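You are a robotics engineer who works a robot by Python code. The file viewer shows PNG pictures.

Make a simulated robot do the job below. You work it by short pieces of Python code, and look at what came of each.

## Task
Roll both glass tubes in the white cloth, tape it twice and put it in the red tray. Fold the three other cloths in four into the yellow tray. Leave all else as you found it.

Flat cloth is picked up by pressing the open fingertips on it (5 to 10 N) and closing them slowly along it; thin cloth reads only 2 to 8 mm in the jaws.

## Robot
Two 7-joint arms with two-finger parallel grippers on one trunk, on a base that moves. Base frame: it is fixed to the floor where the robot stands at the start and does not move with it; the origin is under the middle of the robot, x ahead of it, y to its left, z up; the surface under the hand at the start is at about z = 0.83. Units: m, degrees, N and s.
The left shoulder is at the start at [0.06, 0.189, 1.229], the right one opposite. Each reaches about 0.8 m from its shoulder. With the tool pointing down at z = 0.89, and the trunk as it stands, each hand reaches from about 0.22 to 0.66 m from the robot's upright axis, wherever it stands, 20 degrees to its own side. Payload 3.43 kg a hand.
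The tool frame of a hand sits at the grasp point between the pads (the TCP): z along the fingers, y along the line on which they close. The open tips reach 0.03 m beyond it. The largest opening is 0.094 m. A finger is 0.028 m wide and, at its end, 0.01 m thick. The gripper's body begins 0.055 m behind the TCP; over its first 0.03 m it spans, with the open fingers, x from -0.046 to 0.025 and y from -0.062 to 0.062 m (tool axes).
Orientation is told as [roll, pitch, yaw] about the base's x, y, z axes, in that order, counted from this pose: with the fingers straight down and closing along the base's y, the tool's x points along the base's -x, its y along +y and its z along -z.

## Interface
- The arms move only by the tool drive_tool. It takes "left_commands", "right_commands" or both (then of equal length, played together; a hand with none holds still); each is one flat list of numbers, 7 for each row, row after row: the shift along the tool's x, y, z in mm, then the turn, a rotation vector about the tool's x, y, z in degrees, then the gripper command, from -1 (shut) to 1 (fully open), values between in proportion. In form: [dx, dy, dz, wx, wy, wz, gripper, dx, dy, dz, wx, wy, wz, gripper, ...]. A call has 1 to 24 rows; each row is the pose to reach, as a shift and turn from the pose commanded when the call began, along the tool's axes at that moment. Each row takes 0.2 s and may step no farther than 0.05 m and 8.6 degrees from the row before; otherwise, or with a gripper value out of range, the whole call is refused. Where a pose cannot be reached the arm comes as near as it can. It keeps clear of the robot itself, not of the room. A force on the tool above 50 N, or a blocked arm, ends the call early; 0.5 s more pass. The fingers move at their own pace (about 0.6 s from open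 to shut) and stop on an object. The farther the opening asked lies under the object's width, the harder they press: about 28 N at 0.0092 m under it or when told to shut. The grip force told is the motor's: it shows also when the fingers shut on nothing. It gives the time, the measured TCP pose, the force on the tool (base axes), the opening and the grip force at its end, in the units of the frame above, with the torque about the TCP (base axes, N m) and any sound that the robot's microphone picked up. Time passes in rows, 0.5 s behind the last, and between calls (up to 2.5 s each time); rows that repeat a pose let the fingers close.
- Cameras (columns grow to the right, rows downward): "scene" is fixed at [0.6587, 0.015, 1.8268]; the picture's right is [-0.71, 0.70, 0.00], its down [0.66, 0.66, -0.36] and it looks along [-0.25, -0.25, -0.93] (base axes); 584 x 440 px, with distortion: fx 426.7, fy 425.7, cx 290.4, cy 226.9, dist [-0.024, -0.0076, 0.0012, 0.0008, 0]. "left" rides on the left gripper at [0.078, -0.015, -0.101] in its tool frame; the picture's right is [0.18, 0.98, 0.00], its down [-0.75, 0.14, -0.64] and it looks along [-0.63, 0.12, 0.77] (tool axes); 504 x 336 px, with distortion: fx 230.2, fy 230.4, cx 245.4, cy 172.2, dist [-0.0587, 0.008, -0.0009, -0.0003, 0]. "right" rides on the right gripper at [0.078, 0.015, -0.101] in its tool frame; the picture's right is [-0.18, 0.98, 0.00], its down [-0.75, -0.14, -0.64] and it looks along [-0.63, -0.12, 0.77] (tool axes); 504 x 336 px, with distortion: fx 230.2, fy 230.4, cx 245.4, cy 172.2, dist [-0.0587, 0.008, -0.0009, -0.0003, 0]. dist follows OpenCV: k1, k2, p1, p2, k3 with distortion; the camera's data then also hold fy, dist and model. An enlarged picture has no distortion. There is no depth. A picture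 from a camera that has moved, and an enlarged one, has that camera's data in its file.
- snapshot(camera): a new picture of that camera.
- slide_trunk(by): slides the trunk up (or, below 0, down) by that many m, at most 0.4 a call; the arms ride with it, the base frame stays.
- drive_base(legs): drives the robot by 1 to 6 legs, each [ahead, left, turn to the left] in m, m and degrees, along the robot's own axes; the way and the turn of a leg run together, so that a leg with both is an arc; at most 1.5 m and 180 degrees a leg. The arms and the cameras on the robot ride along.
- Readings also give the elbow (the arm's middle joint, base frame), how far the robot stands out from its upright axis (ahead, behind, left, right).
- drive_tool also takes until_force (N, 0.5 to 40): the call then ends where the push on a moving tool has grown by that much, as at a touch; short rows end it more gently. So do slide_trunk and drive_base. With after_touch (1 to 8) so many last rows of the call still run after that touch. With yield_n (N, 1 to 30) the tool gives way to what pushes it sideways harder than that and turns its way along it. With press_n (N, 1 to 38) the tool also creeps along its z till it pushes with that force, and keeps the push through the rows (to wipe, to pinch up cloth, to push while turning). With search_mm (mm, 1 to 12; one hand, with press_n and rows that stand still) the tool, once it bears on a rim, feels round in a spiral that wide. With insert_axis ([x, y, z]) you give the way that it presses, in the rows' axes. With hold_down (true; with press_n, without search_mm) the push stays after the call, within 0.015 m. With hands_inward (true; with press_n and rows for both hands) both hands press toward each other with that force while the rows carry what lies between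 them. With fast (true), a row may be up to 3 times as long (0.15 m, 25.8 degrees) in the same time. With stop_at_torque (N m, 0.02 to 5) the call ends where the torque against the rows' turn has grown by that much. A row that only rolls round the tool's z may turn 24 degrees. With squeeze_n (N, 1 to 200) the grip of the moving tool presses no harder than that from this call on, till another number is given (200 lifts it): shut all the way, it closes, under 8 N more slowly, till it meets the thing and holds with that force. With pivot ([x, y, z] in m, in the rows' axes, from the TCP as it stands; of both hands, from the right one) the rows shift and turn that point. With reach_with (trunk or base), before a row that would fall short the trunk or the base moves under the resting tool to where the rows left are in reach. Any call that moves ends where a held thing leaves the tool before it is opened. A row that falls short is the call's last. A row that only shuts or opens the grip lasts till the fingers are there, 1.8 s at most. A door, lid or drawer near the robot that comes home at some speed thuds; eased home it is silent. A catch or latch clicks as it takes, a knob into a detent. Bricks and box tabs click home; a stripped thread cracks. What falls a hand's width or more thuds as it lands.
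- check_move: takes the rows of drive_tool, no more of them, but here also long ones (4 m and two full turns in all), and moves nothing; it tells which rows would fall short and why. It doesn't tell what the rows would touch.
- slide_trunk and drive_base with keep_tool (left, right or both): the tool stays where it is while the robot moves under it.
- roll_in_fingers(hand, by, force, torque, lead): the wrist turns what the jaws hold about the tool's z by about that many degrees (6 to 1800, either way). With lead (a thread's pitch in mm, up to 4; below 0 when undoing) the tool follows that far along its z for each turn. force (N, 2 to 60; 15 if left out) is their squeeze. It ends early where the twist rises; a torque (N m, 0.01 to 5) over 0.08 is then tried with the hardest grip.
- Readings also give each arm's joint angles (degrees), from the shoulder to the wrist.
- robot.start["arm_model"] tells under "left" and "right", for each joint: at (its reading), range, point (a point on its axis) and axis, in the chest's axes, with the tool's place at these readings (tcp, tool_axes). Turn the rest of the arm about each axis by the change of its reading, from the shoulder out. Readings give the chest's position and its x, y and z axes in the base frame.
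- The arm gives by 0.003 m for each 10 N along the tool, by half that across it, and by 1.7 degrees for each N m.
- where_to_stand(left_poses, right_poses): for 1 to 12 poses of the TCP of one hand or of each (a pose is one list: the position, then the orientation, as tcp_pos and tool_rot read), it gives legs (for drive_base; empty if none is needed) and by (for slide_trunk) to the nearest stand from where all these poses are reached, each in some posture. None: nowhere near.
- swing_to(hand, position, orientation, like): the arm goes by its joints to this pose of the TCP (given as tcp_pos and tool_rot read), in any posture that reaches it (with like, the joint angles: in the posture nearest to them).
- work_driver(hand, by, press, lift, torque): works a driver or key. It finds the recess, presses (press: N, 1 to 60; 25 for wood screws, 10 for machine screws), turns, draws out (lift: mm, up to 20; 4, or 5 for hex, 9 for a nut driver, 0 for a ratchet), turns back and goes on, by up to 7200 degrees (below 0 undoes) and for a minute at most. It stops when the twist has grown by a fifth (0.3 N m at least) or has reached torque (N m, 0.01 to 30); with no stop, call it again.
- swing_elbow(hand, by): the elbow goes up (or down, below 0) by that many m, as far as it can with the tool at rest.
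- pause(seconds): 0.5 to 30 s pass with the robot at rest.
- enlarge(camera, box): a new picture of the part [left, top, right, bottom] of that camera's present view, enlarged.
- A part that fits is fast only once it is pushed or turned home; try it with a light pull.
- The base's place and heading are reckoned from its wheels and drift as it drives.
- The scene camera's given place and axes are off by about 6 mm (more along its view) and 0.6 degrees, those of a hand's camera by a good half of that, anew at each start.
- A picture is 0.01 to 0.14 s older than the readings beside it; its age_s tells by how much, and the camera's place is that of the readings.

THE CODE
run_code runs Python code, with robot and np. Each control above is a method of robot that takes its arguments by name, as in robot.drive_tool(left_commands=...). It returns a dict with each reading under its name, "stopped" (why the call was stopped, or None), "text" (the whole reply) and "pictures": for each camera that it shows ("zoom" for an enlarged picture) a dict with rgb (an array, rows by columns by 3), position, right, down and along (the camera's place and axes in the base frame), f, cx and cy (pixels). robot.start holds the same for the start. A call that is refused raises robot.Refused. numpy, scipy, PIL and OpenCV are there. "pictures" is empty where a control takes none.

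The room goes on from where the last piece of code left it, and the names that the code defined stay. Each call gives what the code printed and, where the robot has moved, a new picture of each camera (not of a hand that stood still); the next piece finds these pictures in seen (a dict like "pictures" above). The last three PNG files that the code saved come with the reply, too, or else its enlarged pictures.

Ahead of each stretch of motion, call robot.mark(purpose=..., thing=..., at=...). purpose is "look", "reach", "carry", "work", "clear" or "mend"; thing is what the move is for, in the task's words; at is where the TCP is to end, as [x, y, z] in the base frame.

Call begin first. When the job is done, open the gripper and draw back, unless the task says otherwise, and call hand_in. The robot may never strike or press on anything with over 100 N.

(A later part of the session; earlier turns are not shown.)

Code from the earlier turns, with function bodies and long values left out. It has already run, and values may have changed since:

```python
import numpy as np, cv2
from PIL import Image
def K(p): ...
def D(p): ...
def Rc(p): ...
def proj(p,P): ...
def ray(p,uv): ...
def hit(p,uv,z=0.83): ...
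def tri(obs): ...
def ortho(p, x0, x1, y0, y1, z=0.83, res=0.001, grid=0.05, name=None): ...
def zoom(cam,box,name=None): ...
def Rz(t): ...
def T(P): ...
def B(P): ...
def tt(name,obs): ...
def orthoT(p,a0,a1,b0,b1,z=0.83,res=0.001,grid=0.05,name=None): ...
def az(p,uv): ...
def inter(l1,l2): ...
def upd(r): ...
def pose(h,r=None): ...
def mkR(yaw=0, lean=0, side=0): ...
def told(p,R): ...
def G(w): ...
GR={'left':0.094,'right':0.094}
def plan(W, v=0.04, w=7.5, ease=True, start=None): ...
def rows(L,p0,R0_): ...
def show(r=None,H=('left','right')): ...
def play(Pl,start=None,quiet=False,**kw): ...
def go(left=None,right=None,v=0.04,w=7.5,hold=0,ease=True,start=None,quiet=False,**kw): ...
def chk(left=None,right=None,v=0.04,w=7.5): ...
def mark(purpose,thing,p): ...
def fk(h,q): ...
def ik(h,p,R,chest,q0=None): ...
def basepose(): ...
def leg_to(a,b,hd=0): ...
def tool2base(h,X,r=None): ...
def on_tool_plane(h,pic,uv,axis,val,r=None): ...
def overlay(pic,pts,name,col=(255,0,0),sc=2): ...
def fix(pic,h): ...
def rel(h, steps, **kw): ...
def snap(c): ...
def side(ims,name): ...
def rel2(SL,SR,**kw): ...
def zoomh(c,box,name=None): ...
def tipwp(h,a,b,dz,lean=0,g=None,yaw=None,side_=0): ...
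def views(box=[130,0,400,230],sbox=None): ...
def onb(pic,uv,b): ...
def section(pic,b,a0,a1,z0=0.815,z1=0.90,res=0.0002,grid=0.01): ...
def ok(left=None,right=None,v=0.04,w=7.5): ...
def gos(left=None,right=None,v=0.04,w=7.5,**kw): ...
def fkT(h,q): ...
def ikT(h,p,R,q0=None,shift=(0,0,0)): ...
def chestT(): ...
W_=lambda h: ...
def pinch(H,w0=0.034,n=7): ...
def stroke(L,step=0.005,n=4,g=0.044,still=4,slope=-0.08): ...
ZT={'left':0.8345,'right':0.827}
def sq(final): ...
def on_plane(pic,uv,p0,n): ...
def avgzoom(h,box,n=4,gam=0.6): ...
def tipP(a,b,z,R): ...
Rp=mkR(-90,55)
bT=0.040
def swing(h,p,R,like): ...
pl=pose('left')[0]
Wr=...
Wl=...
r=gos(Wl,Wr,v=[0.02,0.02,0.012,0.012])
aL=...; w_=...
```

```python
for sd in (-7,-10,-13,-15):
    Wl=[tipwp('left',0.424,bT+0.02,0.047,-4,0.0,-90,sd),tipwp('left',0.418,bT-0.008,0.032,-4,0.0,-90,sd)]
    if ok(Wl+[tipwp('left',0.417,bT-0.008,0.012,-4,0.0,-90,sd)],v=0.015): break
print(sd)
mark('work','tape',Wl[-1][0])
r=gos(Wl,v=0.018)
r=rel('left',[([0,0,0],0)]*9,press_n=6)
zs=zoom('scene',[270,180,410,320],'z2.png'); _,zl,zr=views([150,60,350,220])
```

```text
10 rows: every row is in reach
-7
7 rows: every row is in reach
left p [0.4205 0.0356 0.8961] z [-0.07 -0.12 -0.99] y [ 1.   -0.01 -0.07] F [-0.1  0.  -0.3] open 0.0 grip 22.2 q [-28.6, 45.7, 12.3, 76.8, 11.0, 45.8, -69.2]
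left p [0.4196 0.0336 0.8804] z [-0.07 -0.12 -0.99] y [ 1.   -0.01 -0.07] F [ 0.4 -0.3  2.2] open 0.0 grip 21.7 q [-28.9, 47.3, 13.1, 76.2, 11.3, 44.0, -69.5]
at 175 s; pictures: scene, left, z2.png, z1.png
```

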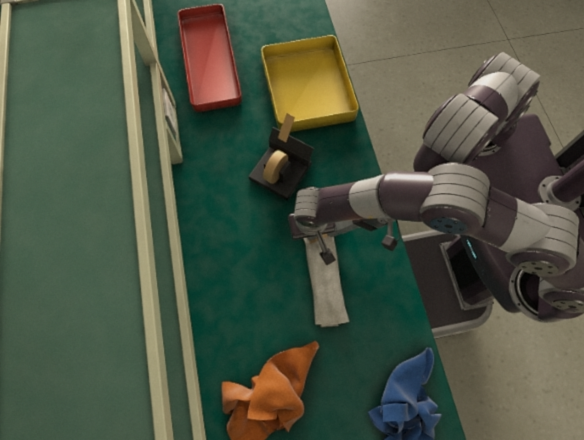

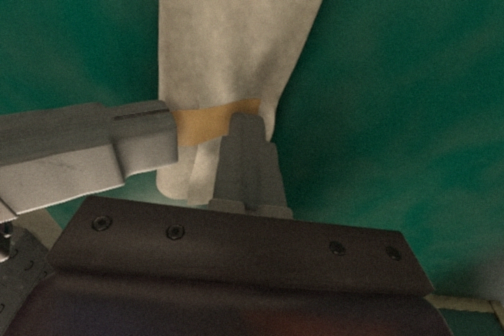

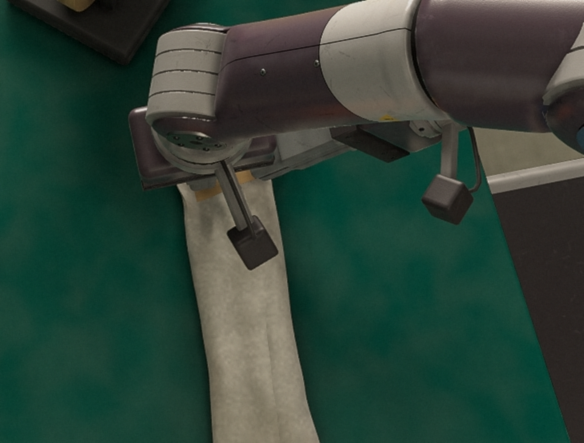

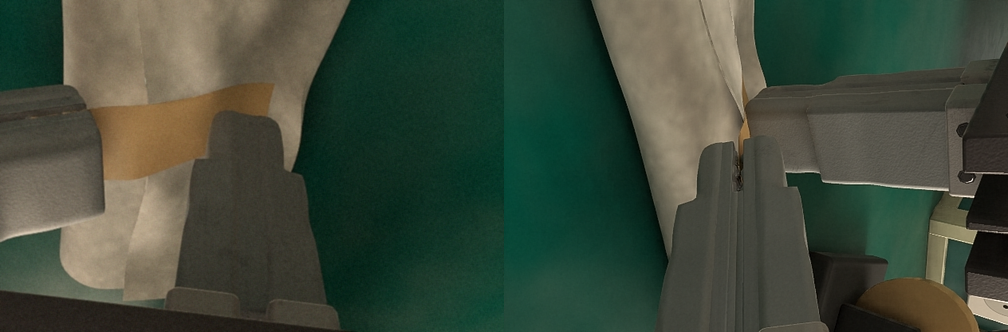

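```python
pr,Rr=pose('right')
mark('clear','tape',pr-Rr[:,2]*0.05)
r=rel('right',[([0,0,0],0.014)])
r=gos(right=[(pr-Rr[:,2]*0.02,None,None),(pr-Rr[:,2]*0.04+[0,-0.02,0.01],None,None)],v=0.012)
_,zl,zr=views([150,40,350,220])
```

```text
right p [0.3558 0.0398 0.8817] z [ 0.82  0.   -0.57] y [0.57 0.   0.82] F [-0.5  0.4  3.8] open 0.013 grip 0.0 q [-35.5, 35.8, 28.0, 130.6, 31.0, -67.6, 98.9]
6 rows: every row is in reach
right p [0.3236 0.0196 0.9131] z [ 0.82  0.   -0.57] y [0.57 0.   0.82] F [-0.2  0.6  0. ] open 0.0134 grip 0.0 q [-36.2, 24.4, 33.8, 137.5, 31.3, -68.5, 99.8]
at 178 s; pictures: scene, right, z1.png
```

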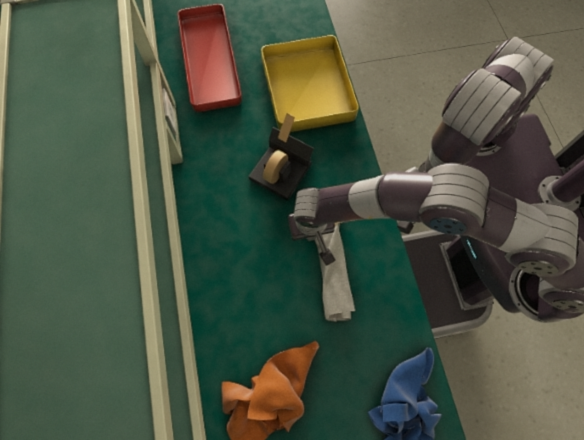

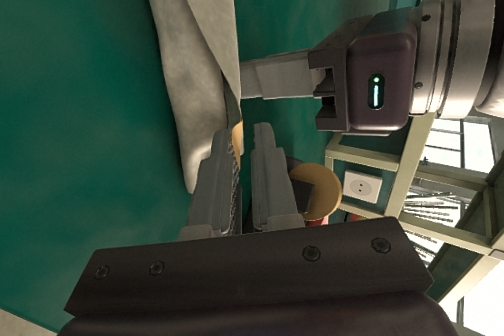

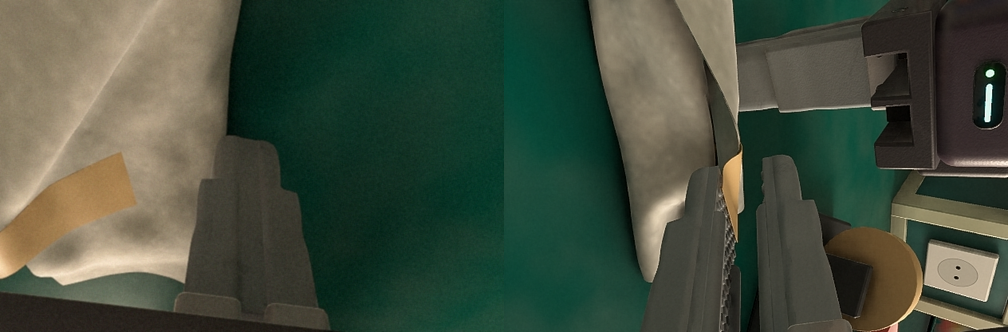

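```python
show()
LCa,RCa=snap('left'),snap('right')
side([Image.fromarray(LCa['rgb']).resize((756,504),Image.LANCZOS),Image.fromarray(RCa['rgb']).resize((756,504),Image.LANCZOS)],'z1.png')
zs=zoom('scene',[270,190,420,335]); orthoT(zs,0.29,0.49,-0.08,0.30,z=0.845,res=0.0004,grid=0.02,name='o1.png')
zr=zoomh('right',[180,60,300,200],'z2.png')
```

```text
left p [0.4195 0.0339 0.8794] z [-0.07 -0.12 -0.99] y [ 1.   -0.01 -0.07] F [-0.4 -0.4  0. ] open 0.0 grip 22.5 q [-28.8, 47.4, 13.1, 76.2, 11.4, 43.9, -69.6]
right p [0.3236 0.0196 0.9131] z [ 0.82  0.   -0.57] y [0.57 0.   0.82] F [-0.2  0.6  0. ] open 0.0134 grip 0.0 q [-36.2, 24.4, 33.8, 137.5, 31.3, -68.5, 99.8]
at 178 s; pictures: z1.png, o1.png, z2.png
```

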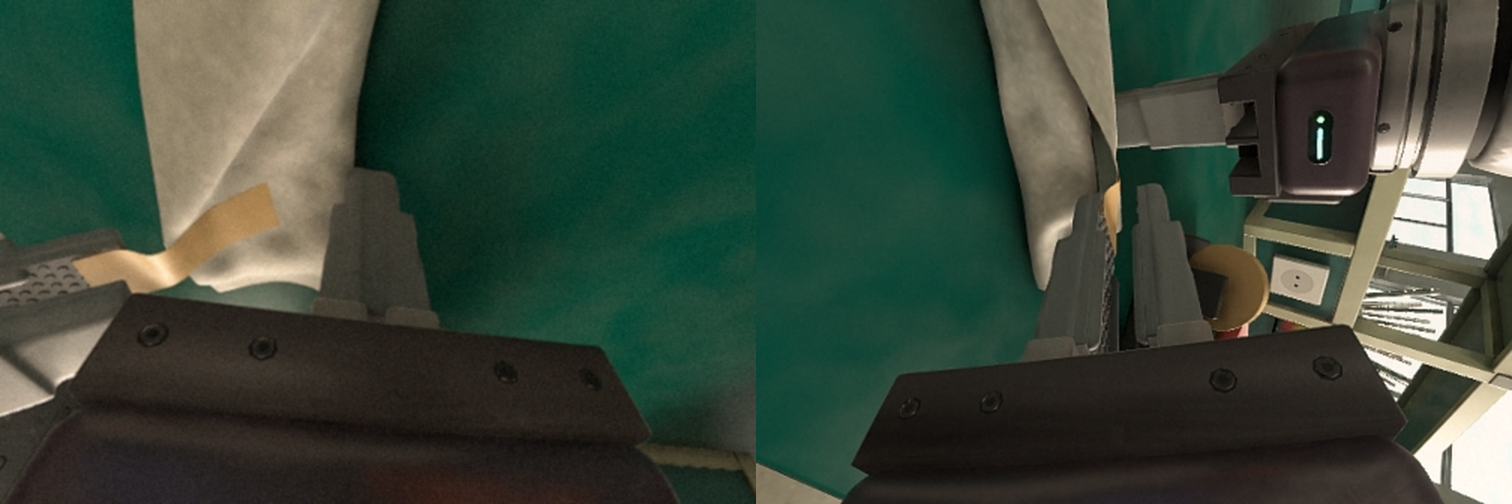

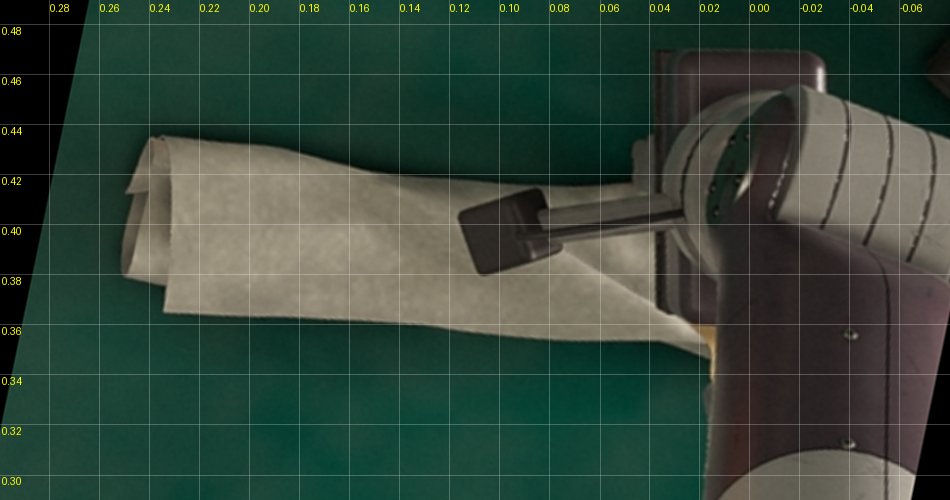

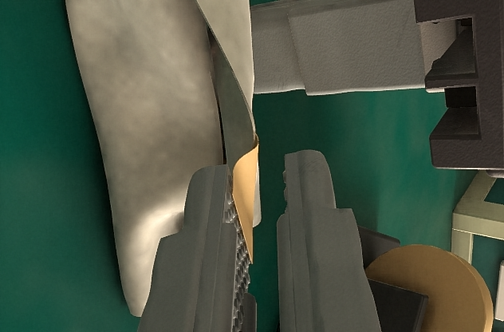

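```python
mark('mend','tape',tipP(0.345,bT,0.870,Rp))
r=rel('right',[([0,0,0],0.0)])
pl=pose('left')[0]
Wl=[(pl+[0.004,0.004,0.03],None,None),tipwp('left',0.41,0.10,0.065,0,0.008),tipwp('left',0.385,0.145,0.06,0,0.008)]
Wr=[(None,None,None),(tipP(0.347,0.033,0.882,Rp),Rp,None),(tipP(0.345,bT,0.870,Rp),Rp,None)]
r=gos(Wl,Wr,v=0.015)
LCa,RCa=snap('left'),snap('right')
side([Image.fromarray(LCa['rgb']).resize((756,504),Image.LANCZOS),Image.fromarray(RCa['rgb']).resize((756,504),Image.LANCZOS)],'z1.png')
zs=zoom('scene',[270,190,420,335]); orthoT(zs,0.29,0.49,-0.08,0.30,z=0.845,res=0.0004,grid=0.02,name='o1.png')
side([orthoT(LCa,0.33,0.47,0.0,0.28,z=0.852,res=0.0004,grid=0.02),orthoT(RCa,0.33,0.47,-0.06,0.20,z=0.84,res=0.0004,grid=0.02)],'o2.png')
```

```text
right p [0.3236 0.0198 0.9132] z [ 0.82  0.   -0.57] y [0.57 0.   0.82] F [-0.2  0.6  0.3] open 0.0015 grip 28.2 q [-36.2, 24.3, 33.7, 137.6, 31.2, -68.3, 99.8]
12 rows: every row is in reach
left p [0.3848 0.1449 0.9243] z [ 0. -0. -1.] y [1. 0. 0.] F [-0.1 -0.3  0.2] open 0.0081 grip 0.1 q [-21.3, 27.5, 18.9, 97.0, 0.1, 36.3, -68.8]
right p [0.3207 0.0404 0.8868] z [ 0.82 -0.   -0.57] y [ 0.57 -0.    0.82] F [-0.3 -0.2  0.4] open 0.0015 grip 28.3 q [-42.0, 30.1, 35.5, 131.8, 36.4, -68.8, 102.5]
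at 181 s; pictures: scene, right, left, z1.png, o1.png, o2.png
```

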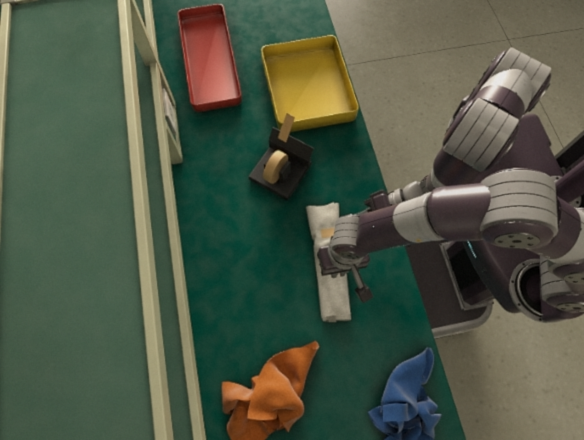

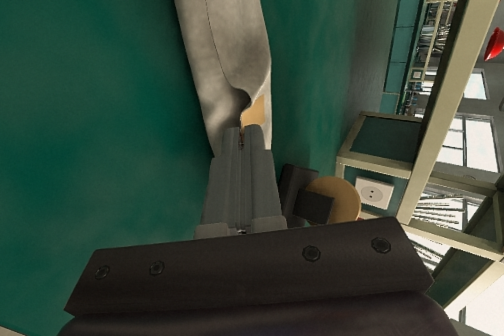

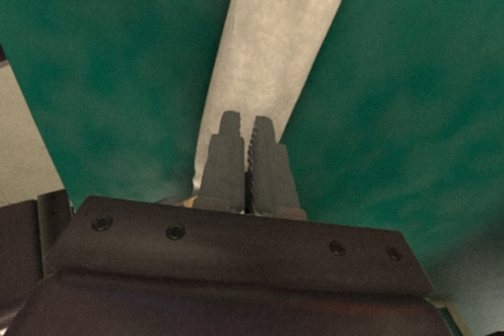

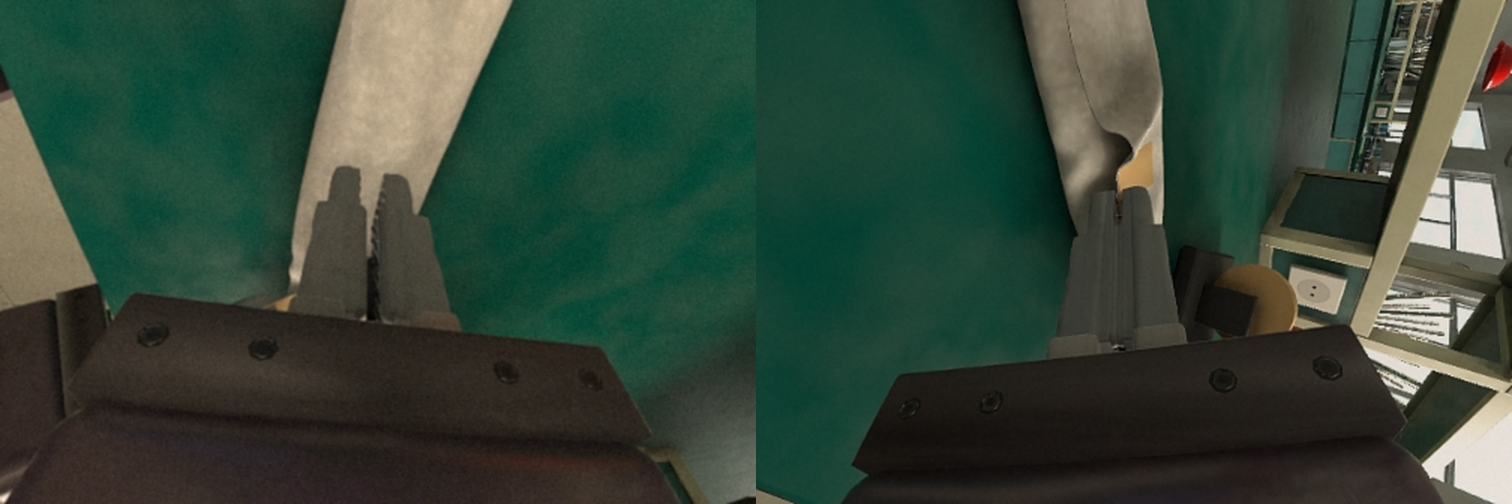

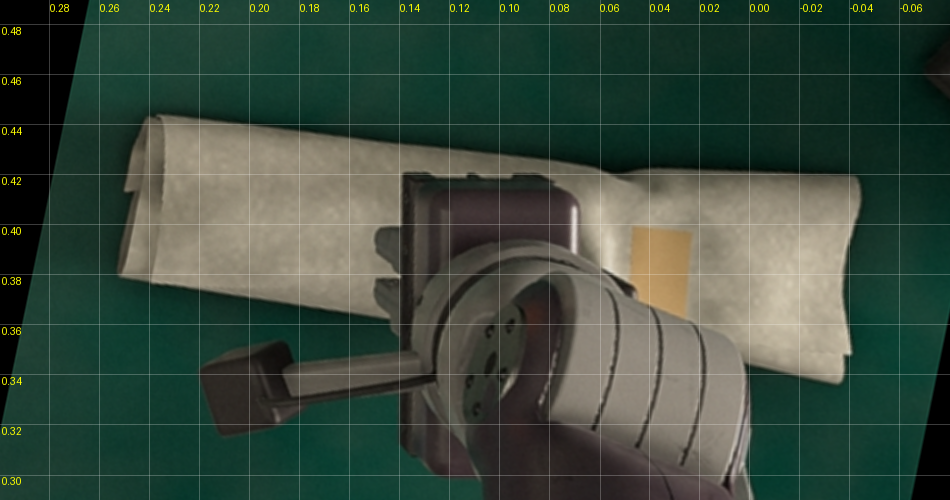

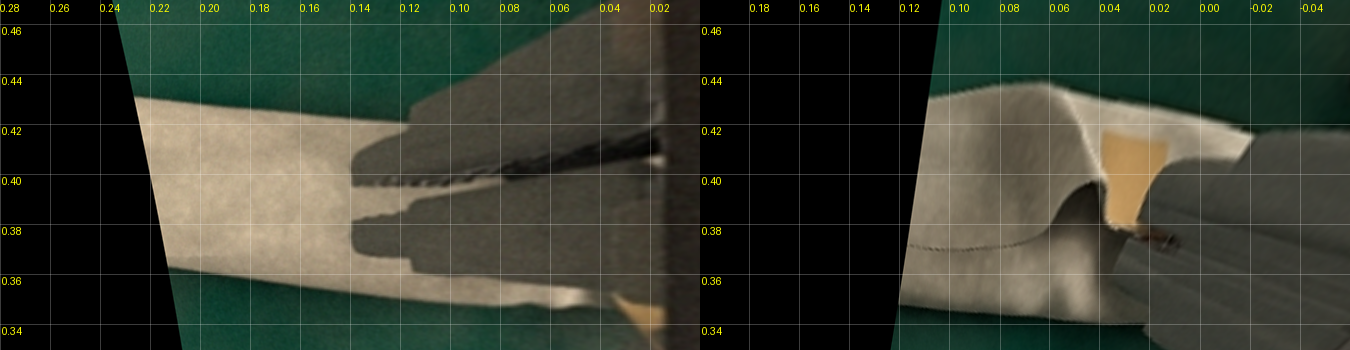

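```python
dr=np.array([np.cos(np.radians(7)),-np.sin(np.radians(7)),0])
mark('mend','white cloth',[0.41,0.11,0.89])
Wl=[tipwp('left',0.362,0.125,0.045,0,0.008,-97),tipwp('left',0.356,0.120,0.032,0,0.008,-97)]
r=gos(Wl,v=0.015)
r=rel('left',[([0,0,0],0.008)]*6,press_n=4)
pl,pr=pose('left')[0],pose('right')[0]
Wl=[(pl+dr*0.046,None,None)]; Wr=[(pr+dr*0.046+[0,0.002,0.002],None,None)]
r=gos(Wl,Wr,v=0.005)
LCa,RCa=snap('left'),snap('right')
side([Image.fromarray(LCa['rgb']).resize((756,504),Image.LANCZOS),Image.fromarray(RCa['rgb']).resize((756,504),Image.LANCZOS)],'z1.png')
zs=zoom('scene',[270,190,420,335]); orthoT(zs,0.31,0.50,-0.08,0.30,z=0.845,res=0.0004,grid=0.02,name='o1.png');
```

```text
5 rows: every row is in reach
left p [0.3558 0.12   0.8965] z [ 0.  0. -1.] y [ 0.99 -0.12 -0.  ] F [-0.3 -0.2 -0.1] open 0.0081 grip 0.0 q [-26.4, 27.9, 22.0, 99.6, -0.2, 30.5, -70.6]
left p [0.3555 0.1199 0.8885] z [ 0.  0. -1.] y [ 0.99 -0.12  0.  ] F [-0.2 -0.  -0.1] open 0.0081 grip 0.1 q [-26.4, 28.8, 22.5, 99.3, -0.2, 29.3, -70.6]
11 rows: every row is in reach
left p [0.4011 0.1144 0.8883] z [ 0.  0. -1.] y [ 0.99 -0.12  0.  ] F [-1.1  0.   1.4] open 0.0079 grip 0.1 q [-24.3, 35.8, 18.9, 89.6, 0.0, 35.7, -72.9]
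right p [0.3664 0.0367 0.8889] z [ 0.82 -0.   -0.57] y [ 0.57 -0.    0.82] F [-0.5  0.   0.5] open 0.0015 grip 27.9 q [-33.4, 31.0, 32.1, 127.2, 30.5, -64.0, 96.3]
at 187 s; pictures: scene, right, left, z1.png, o1.png
```

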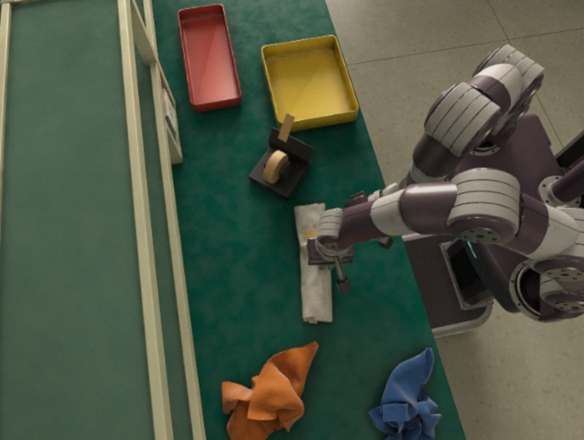

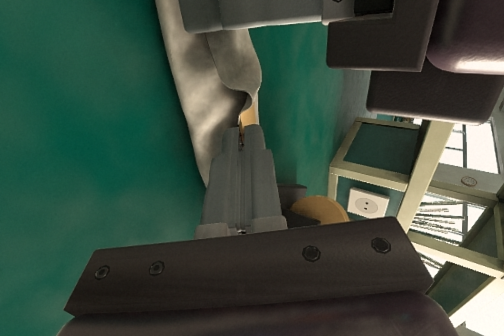

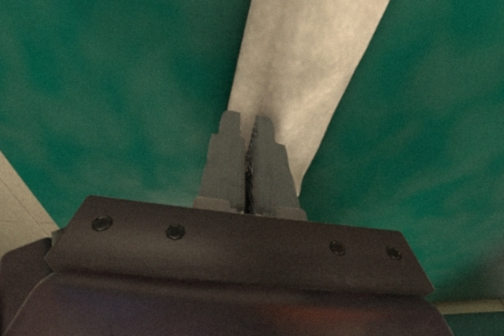

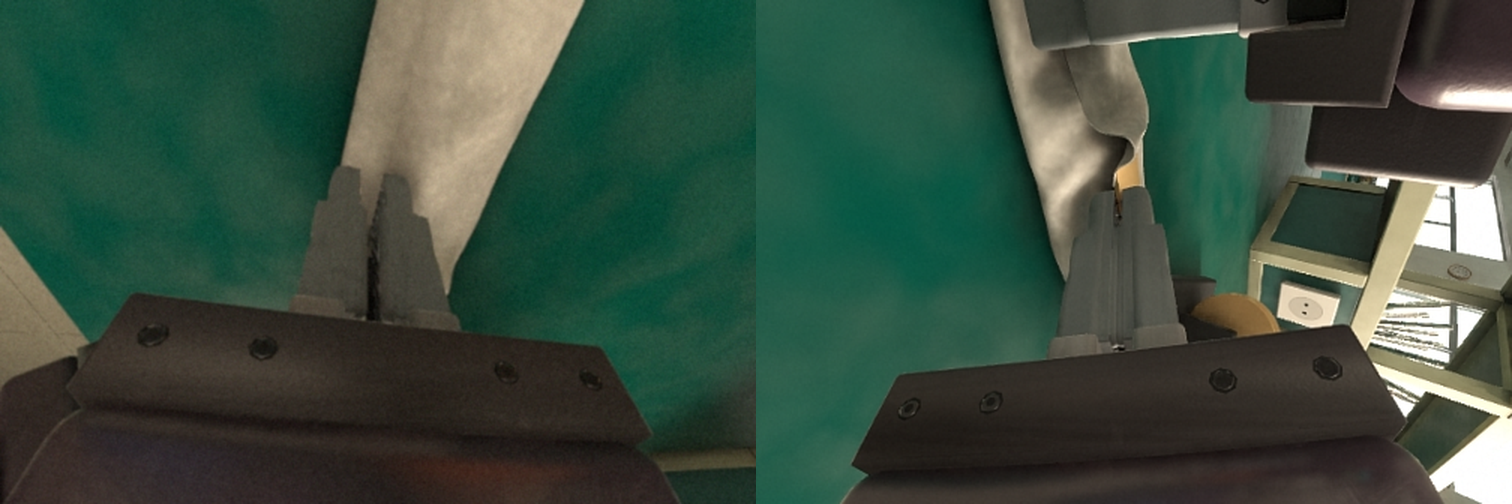

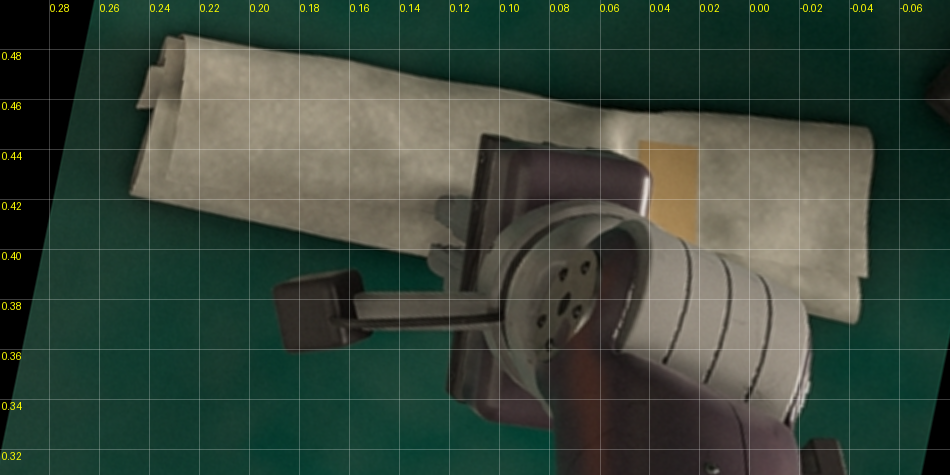

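```python
dr=np.array([np.cos(np.radians(9)),-np.sin(np.radians(9)),0])
def press(h,n,g,rows_=5,tries=4):
    for i in range(tries):
        r=rel(h,[([0,0,0],g)]*rows_,press_n=n)
        if r[h+'_wrist_force'][2]>0.7*n: return r
    return r
pl=pose('left')[0]
r=gos([(pl+[-0.002,0.002,0.007],None,None),(pl-dr*0.009+[0,0.006,0.006],None,None),(pl-dr*0.009+[0,0.006,0.001],None,None)],v=0.01,ease=False)
r=press('left',5.5,0.008)
if r['left_wrist_force'][2]>3.5:
    pl,pr=pose('left')[0],pose('right')[0]
    r=gos([(pl+dr*0.036,None,None)],[(pr+dr*0.036,None,None)],v=0.005)
LCa,RCa=snap('left'),snap('right')
side([Image.fromarray(LCa['rgb']).resize((756,504),Image.LANCZOS),Image.fromarray(RCa['rgb']).resize((756,504),Image.LANCZOS)],'z1.png')
zs=zoom('scene',[260,190,410,335]); orthoT(zs,0.34,0.53,-0.10,0.28,z=0.845,res=0.0004,grid=0.02,name='o1.png');
```

```text
4 rows: every row is in reach
left p [0.3926 0.1216 0.889 ] z [ 0.  0. -1.] y [ 0.99 -0.12  0.  ] F [-0.3 -0.2  0. ] open 0.0081 grip 0.0 q [-23.9, 33.8, 19.9, 92.1, 0.0, 34.0, -73.2]
left p [0.3922 0.1221 0.8799] z [ 0.  0. -1.] y [ 0.99 -0.12  0.  ] F [-0.4 -0.3  0.2] open 0.0081 grip 0.3 q [-23.9, 34.8, 20.4, 91.8, -0.1, 32.9, -73.3]
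left p [0.3921 0.1227 0.8702] z [ 0.  0. -1.] y [ 0.99 -0.12  0.  ] F [-0.4 -0.3  0. ] open 0.0081 grip 0.0 q [-23.9, 35.9, 20.9, 91.3, -0.1, 31.7, -73.3]
left p [0.3927 0.1217 0.8654] z [ 0. -0. -1.] y [ 0.99 -0.12  0.  ] F [-1.2  0.3  6.9] open 0.0081 grip 0.1 q [-23.9, 36.7, 21.2, 90.8, -0.1, 31.1, -73.2]
9 rows: every row is in reach
left p [0.4274 0.1164 0.8657] z [ 0. -0. -1.] y [ 0.99 -0.13  0.  ] F [-1.9  0.1  7.2] open 0.0079 grip 0.1 q [-22.7, 42.4, 17.9, 82.9, 0.1, 36.6, -74.6]
right p [0.4018 0.0311 0.8888] z [ 0.82 -0.   -0.57] y [ 0.57 -0.    0.82] F [-0.4 -0.1  0.2] open 0.0015 grip 28.2 q [-27.9, 32.5, 29.7, 122.8, 26.6, -59.7, 92.8]
at 194 s; pictures: scene, right, left, z1.png, o1.png
```

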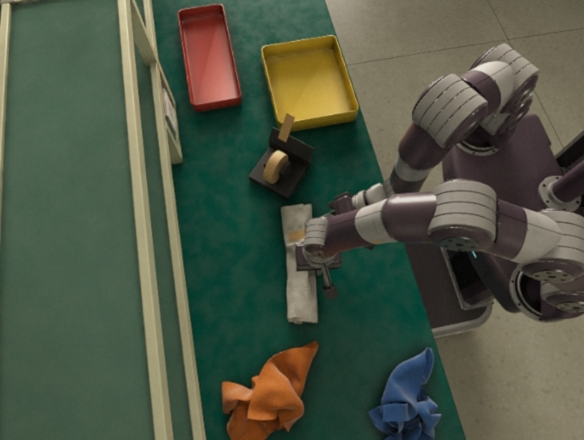

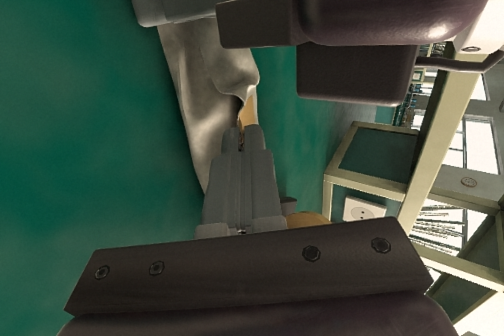

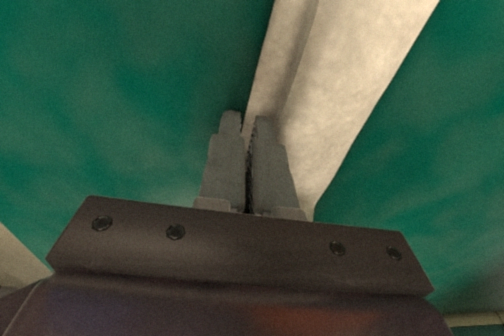

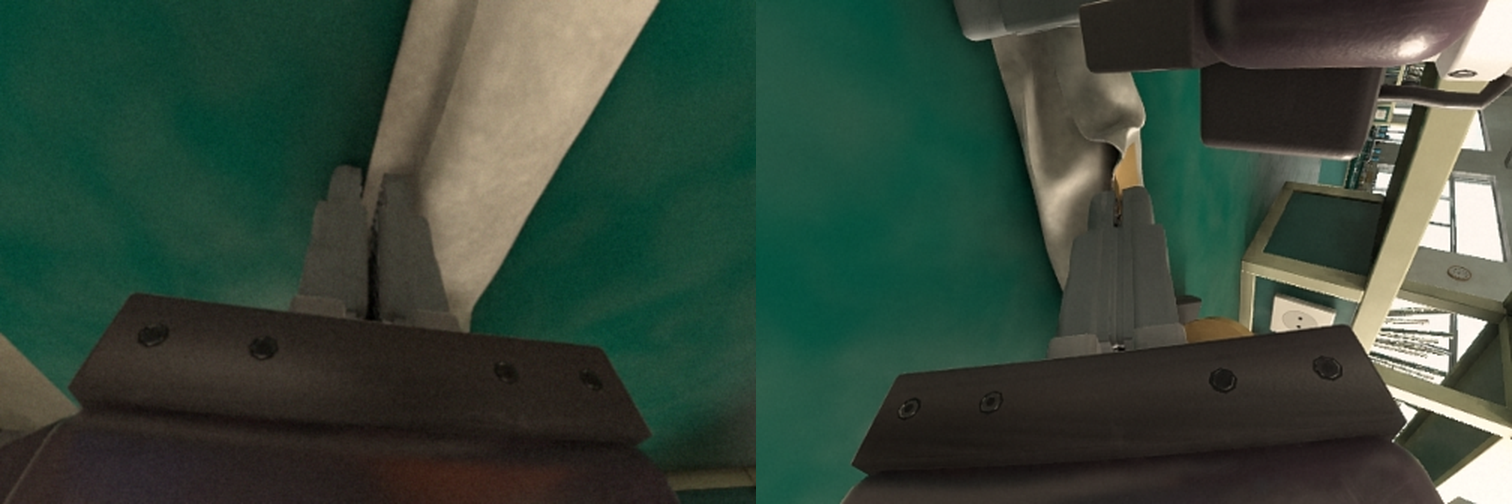

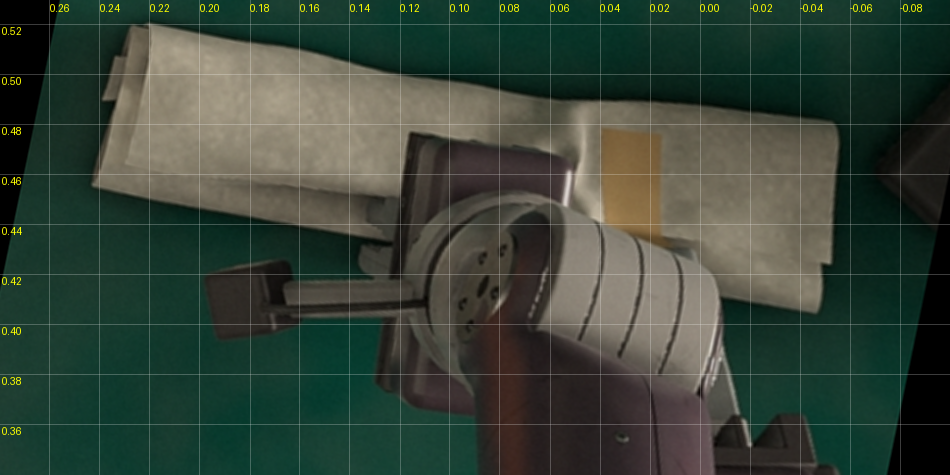

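```python
pl,pr=pose('left')[0],pose('right')[0]
mark('mend','white cloth',pl+[-0.07,0.012,0])
r=gos([(pl+[-0.07,0.012,0],mkR(-89),None)],[(pr+[-0.058,0.011,0],None,None)],v=0.007,w=2)
LCa,RCa=snap('left'),snap('right')
side([Image.fromarray(LCa['rgb']).resize((756,504),Image.LANCZOS),Image.fromarray(RCa['rgb']).resize((756,504),Image.LANCZOS)],'z1.png')
zs=zoom('scene',[260,190,410,335]); orthoT(zs,0.31,0.50,-0.10,0.28,z=0.845,res=0.0004,grid=0.02,name='o1.png');
```

```text
12 rows: every row is in reach
left p [0.3599 0.1279 0.8651] z [-0.    0.01 -1.  ] y [1.   0.02 0.  ] F [ 1.  -0.5  3.8] open 0.0084 grip 0.8 q [-25.3, 31.6, 24.3, 97.4, -1.1, 26.8, -63.0]
right p [0.3441 0.0416 0.8891] z [ 0.82 -0.   -0.57] y [ 0.57 -0.    0.82] F [-0.1 -0.2  0.2] open 0.0015 grip 28.1 q [-37.9, 29.6, 34.4, 128.9, 33.8, -65.7, 98.7]
at 197 s; pictures: scene, right, left, z1.png, o1.png
```

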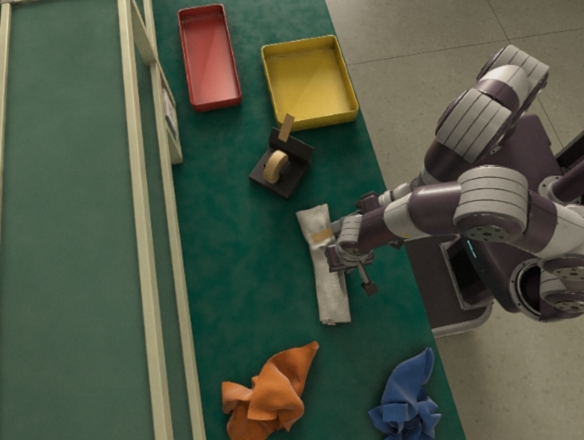

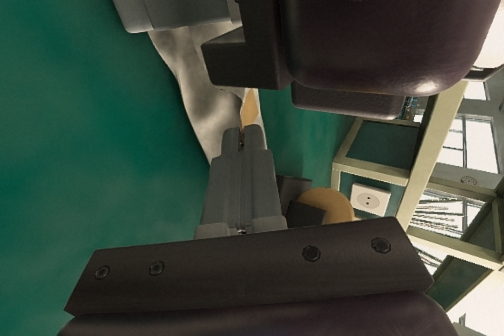

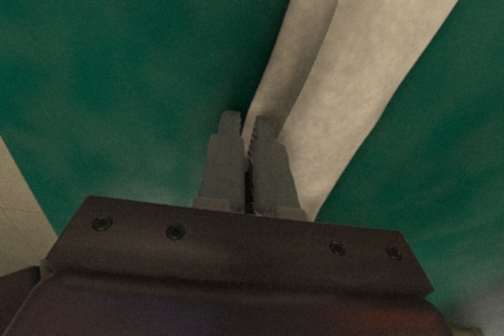

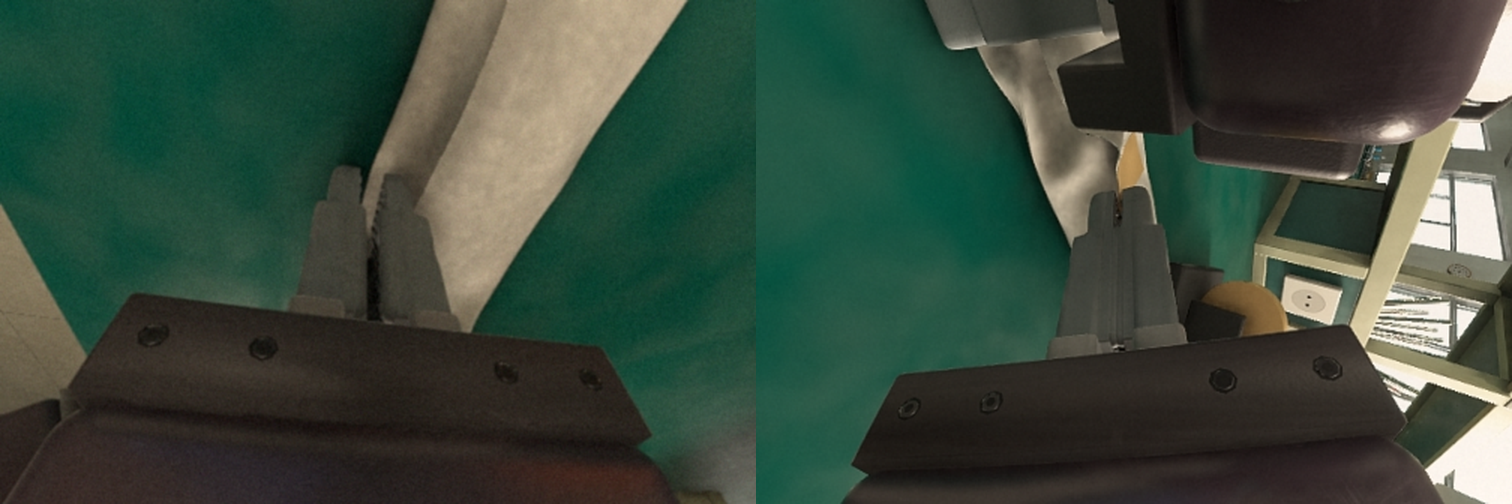

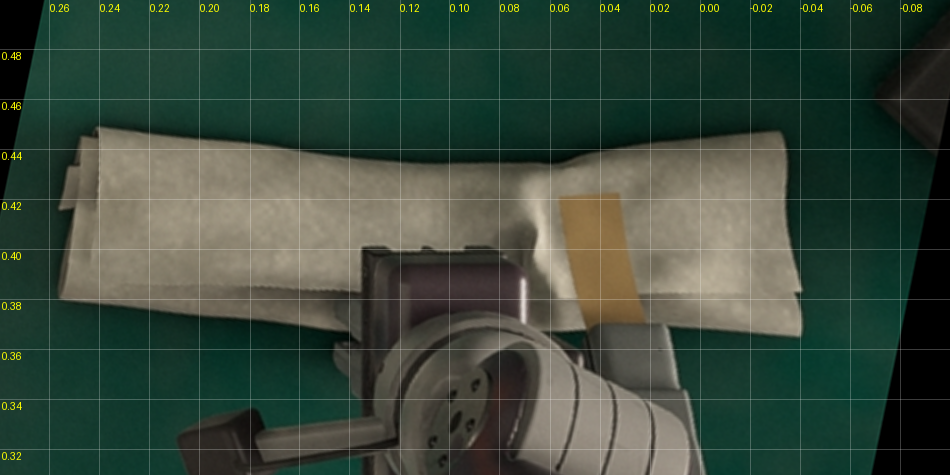

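```python
pl=pose('left')[0]; bM=0.128
mark('mend','white cloth',[0.387,bM,0.892])
r=gos([(pl+[-0.003,0,0.012],None,None),(pl+[0.0,0,0.034],mkR(-90),None),tipwp('left',0.387,bM,0.036,0,0.008)],v=0.012)
LCa=snap('left'); zs=zoom('scene',[260,190,410,335])
side([orthoT(LCa,0.33,0.47,0.0,0.24,z=0.848,res=0.0004,grid=0.02),orthoT(zs,0.33,0.47,-0.07,0.28,z=0.845,res=0.0004,grid=0.02)],'o1.png')
```

```text
7 rows: every row is in reach
left p [0.3852 0.1288 0.8982] z [-0. -0. -1.] y [ 1.    0.01 -0.  ] F [-0.4 -0.1  0.1] open 0.0081 grip 0.1 q [-23.3, 31.0, 20.7, 94.0, 0.3, 34.2, -66.6]
at 199 s; pictures: scene, left, o1.png
```

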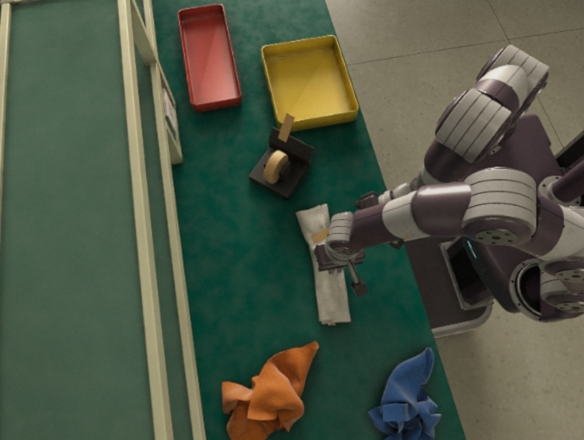

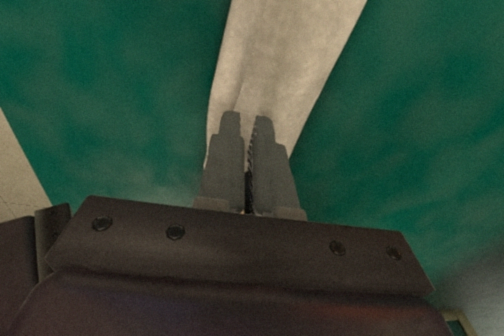

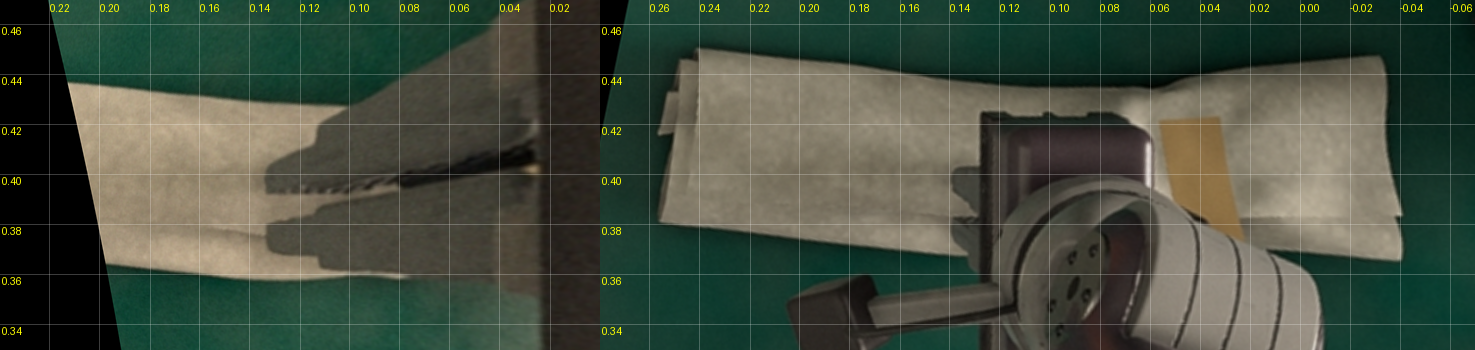

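```python
def touch(h,zmin,n=3.0,g=None,d=(0,0)):
    p=pose(h)[0]; L=p[2]-zmin; k=max(1,int(np.ceil(L/0.003))); g=GR[h] if g is None else g
    return rel(h,[([d[0]*min(1,2*i/k),d[1]*min(1,2*i/k),-L*i/k],g) for i in range(1,k+1)],until_force=n)
r=touch('left',ZT['left']+0.03+0.0215,d=(0.003,0)); print('dz',pose('left')[0][2]-0.03-ZT['left'])
```

```text
left p [0.3881 0.1289 0.8899] z [-0. -0. -1.] y [ 1.    0.01 -0.  ] F [-0.3 -0.5  0.8] open 0.0081 grip 0.1 q [-23.1, 32.3, 21.0, 93.2, 0.3, 33.5, -66.7]
STOPPED stopped in row 5 (left hand): the force on the tool changed by as much as was asked; the commanded pose now lies on the row's line, as far along as the tool got
dz 0.025399999999999978
at 200 s; pictures: scene, left
```

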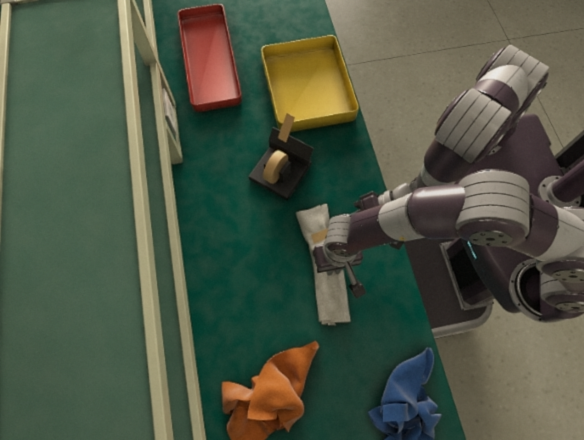

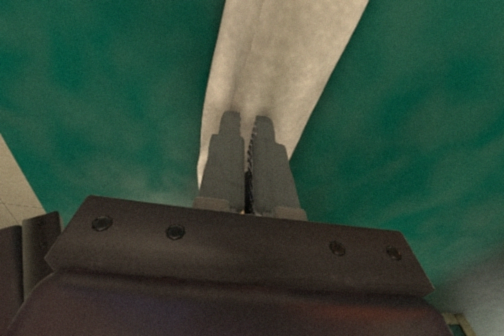

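```python
def both_stroke(L,dn=0.0014,k=8):
    SL=[([0,0,-dn],0.008)]+[([L*i/k,0,-dn],0.008) for i in range(1,k+1)]
    SR=[([0,0,0],0.0)]+[([L*i/k,0,0],0.0) for i in range(1,k+1)]
    r=rel2(SL,SR)
    LCa=snap('left'); zs=zoom('scene',[260,190,410,335])
    side([orthoT(LCa,0.35,0.51,0.0,0.24,z=0.848,res=0.0004,grid=0.02),orthoT(zs,0.35,0.51,-0.07,0.28,z=0.845,res=0.0004,grid=0.02)],'o1.png')
    return r
mark('work','white cloth',pose('left')[0]+[0.034,0,0])
r=both_stroke(0.034)
```

```text
left p [0.4212 0.1283 0.8901] z [-0.01 -0.   -1.  ] y [ 1.    0.01 -0.01] F [-1.9 -0.2  4.6] open 0.0084 grip 0.3 q [-21.5, 37.7, 18.2, 85.8, 0.4, 38.3, -68.6]
right p [0.3778 0.0417 0.8896] z [ 0.82 -0.   -0.57] y [ 0.57 -0.    0.82] F [-0.2 -0.   0.4] open 0.0015 grip 28.0 q [-32.9, 30.8, 31.9, 124.8, 30.7, -61.7, 94.7]
at 202 s; pictures: scene, right, left, o1.png
```

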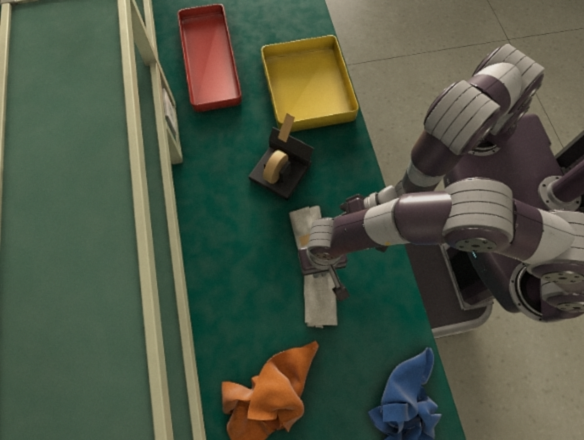

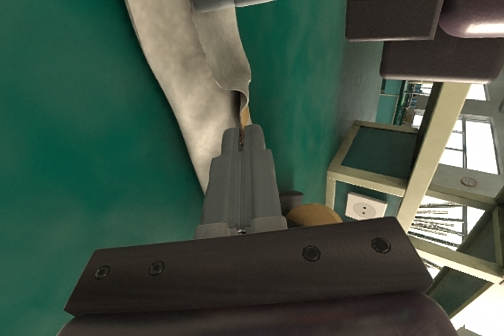

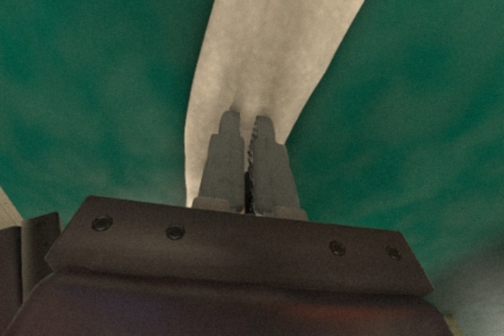

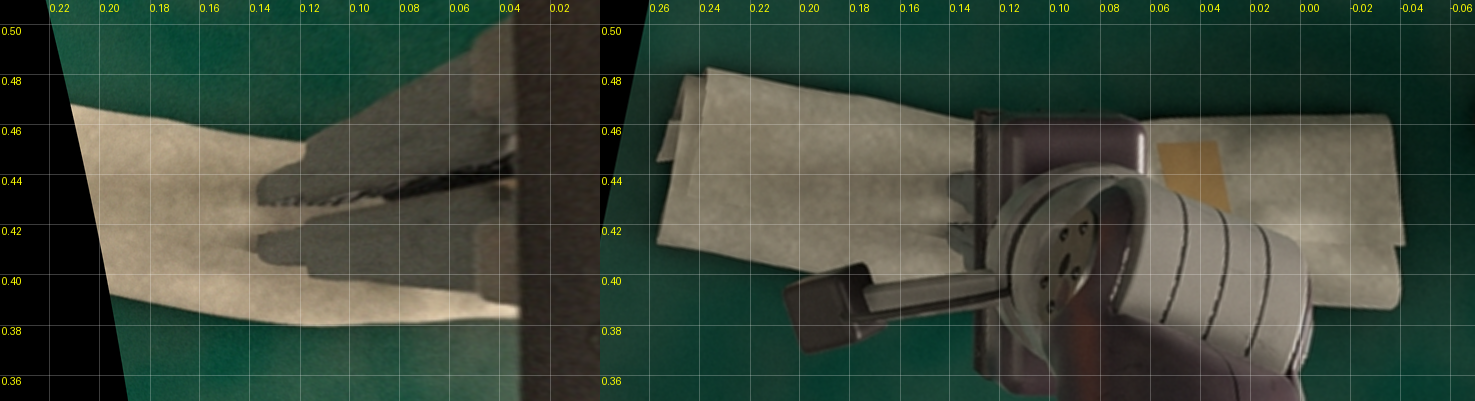

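```python
def replace_left(a,b):
    pl=pose('left')[0]; z=pl[2]
    rel('left',[([0,0,0.005],0.008),([(a-pl[0])*0.3,(b-pl[1])*0.3,0.009],0.008),([(a-pl[0])*0.8,(b-pl[1])*0.8,0.008],0.008),([a-pl[0],b-pl[1],0.006],0.008)])
    r=touch('left',ZT['left']+0.03+0.0215); dz=pose('left')[0][2]-0.03-ZT['left']; print('dz',dz); return dz
dz=replace_left(0.410,0.118)
if dz>0.0235:
    mark('work','white cloth',pose('left')[0]+[0.034,0,0])
    r=both_stroke(0.034,dn=0.003)
```

```text
left p [0.4109 0.1184 0.894 ] z [-0. -0. -1.] y [ 1.    0.01 -0.  ] F [-0.2 -0.2  0.2] open 0.0081 grip 0.1 q [-23.3, 36.1, 18.7, 87.5, 0.2, 37.7, -66.6]
left p [0.4115 0.1186 0.8907] z [-0. -0. -1.] y [ 1.    0.01 -0.  ] F [-0.3 -0.2  0.5] open 0.0081 grip 0.1 q [-23.2, 36.5, 18.9, 87.3, 0.3, 37.3, -66.7]
STOPPED stopped in row 3 (left hand): the force on the tool changed by as much as was asked; the commanded pose now lies on the row's line, as far along as the tool got
dz 0.0262
left p [0.4446 0.118  0.8865] z [-0. -0. -1.] y [ 1.    0.01 -0.  ] F [-0.4 -0.1  0.3] open 0.0081 grip 0.1 q [-21.7, 42.6, 16.1, 79.5, 0.3, 41.9, -68.3]
right p [0.4129 0.042  0.8885] z [ 0.82 -0.   -0.57] y [ 0.57 -0.    0.82] F [-0.3  0.1  0.3] open 0.0015 grip 28.0 q [-29.0, 32.8, 29.4, 120.1, 28.5, -57.2, 91.3]
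at 207 s; pictures: scene, right, left, o1.png
```

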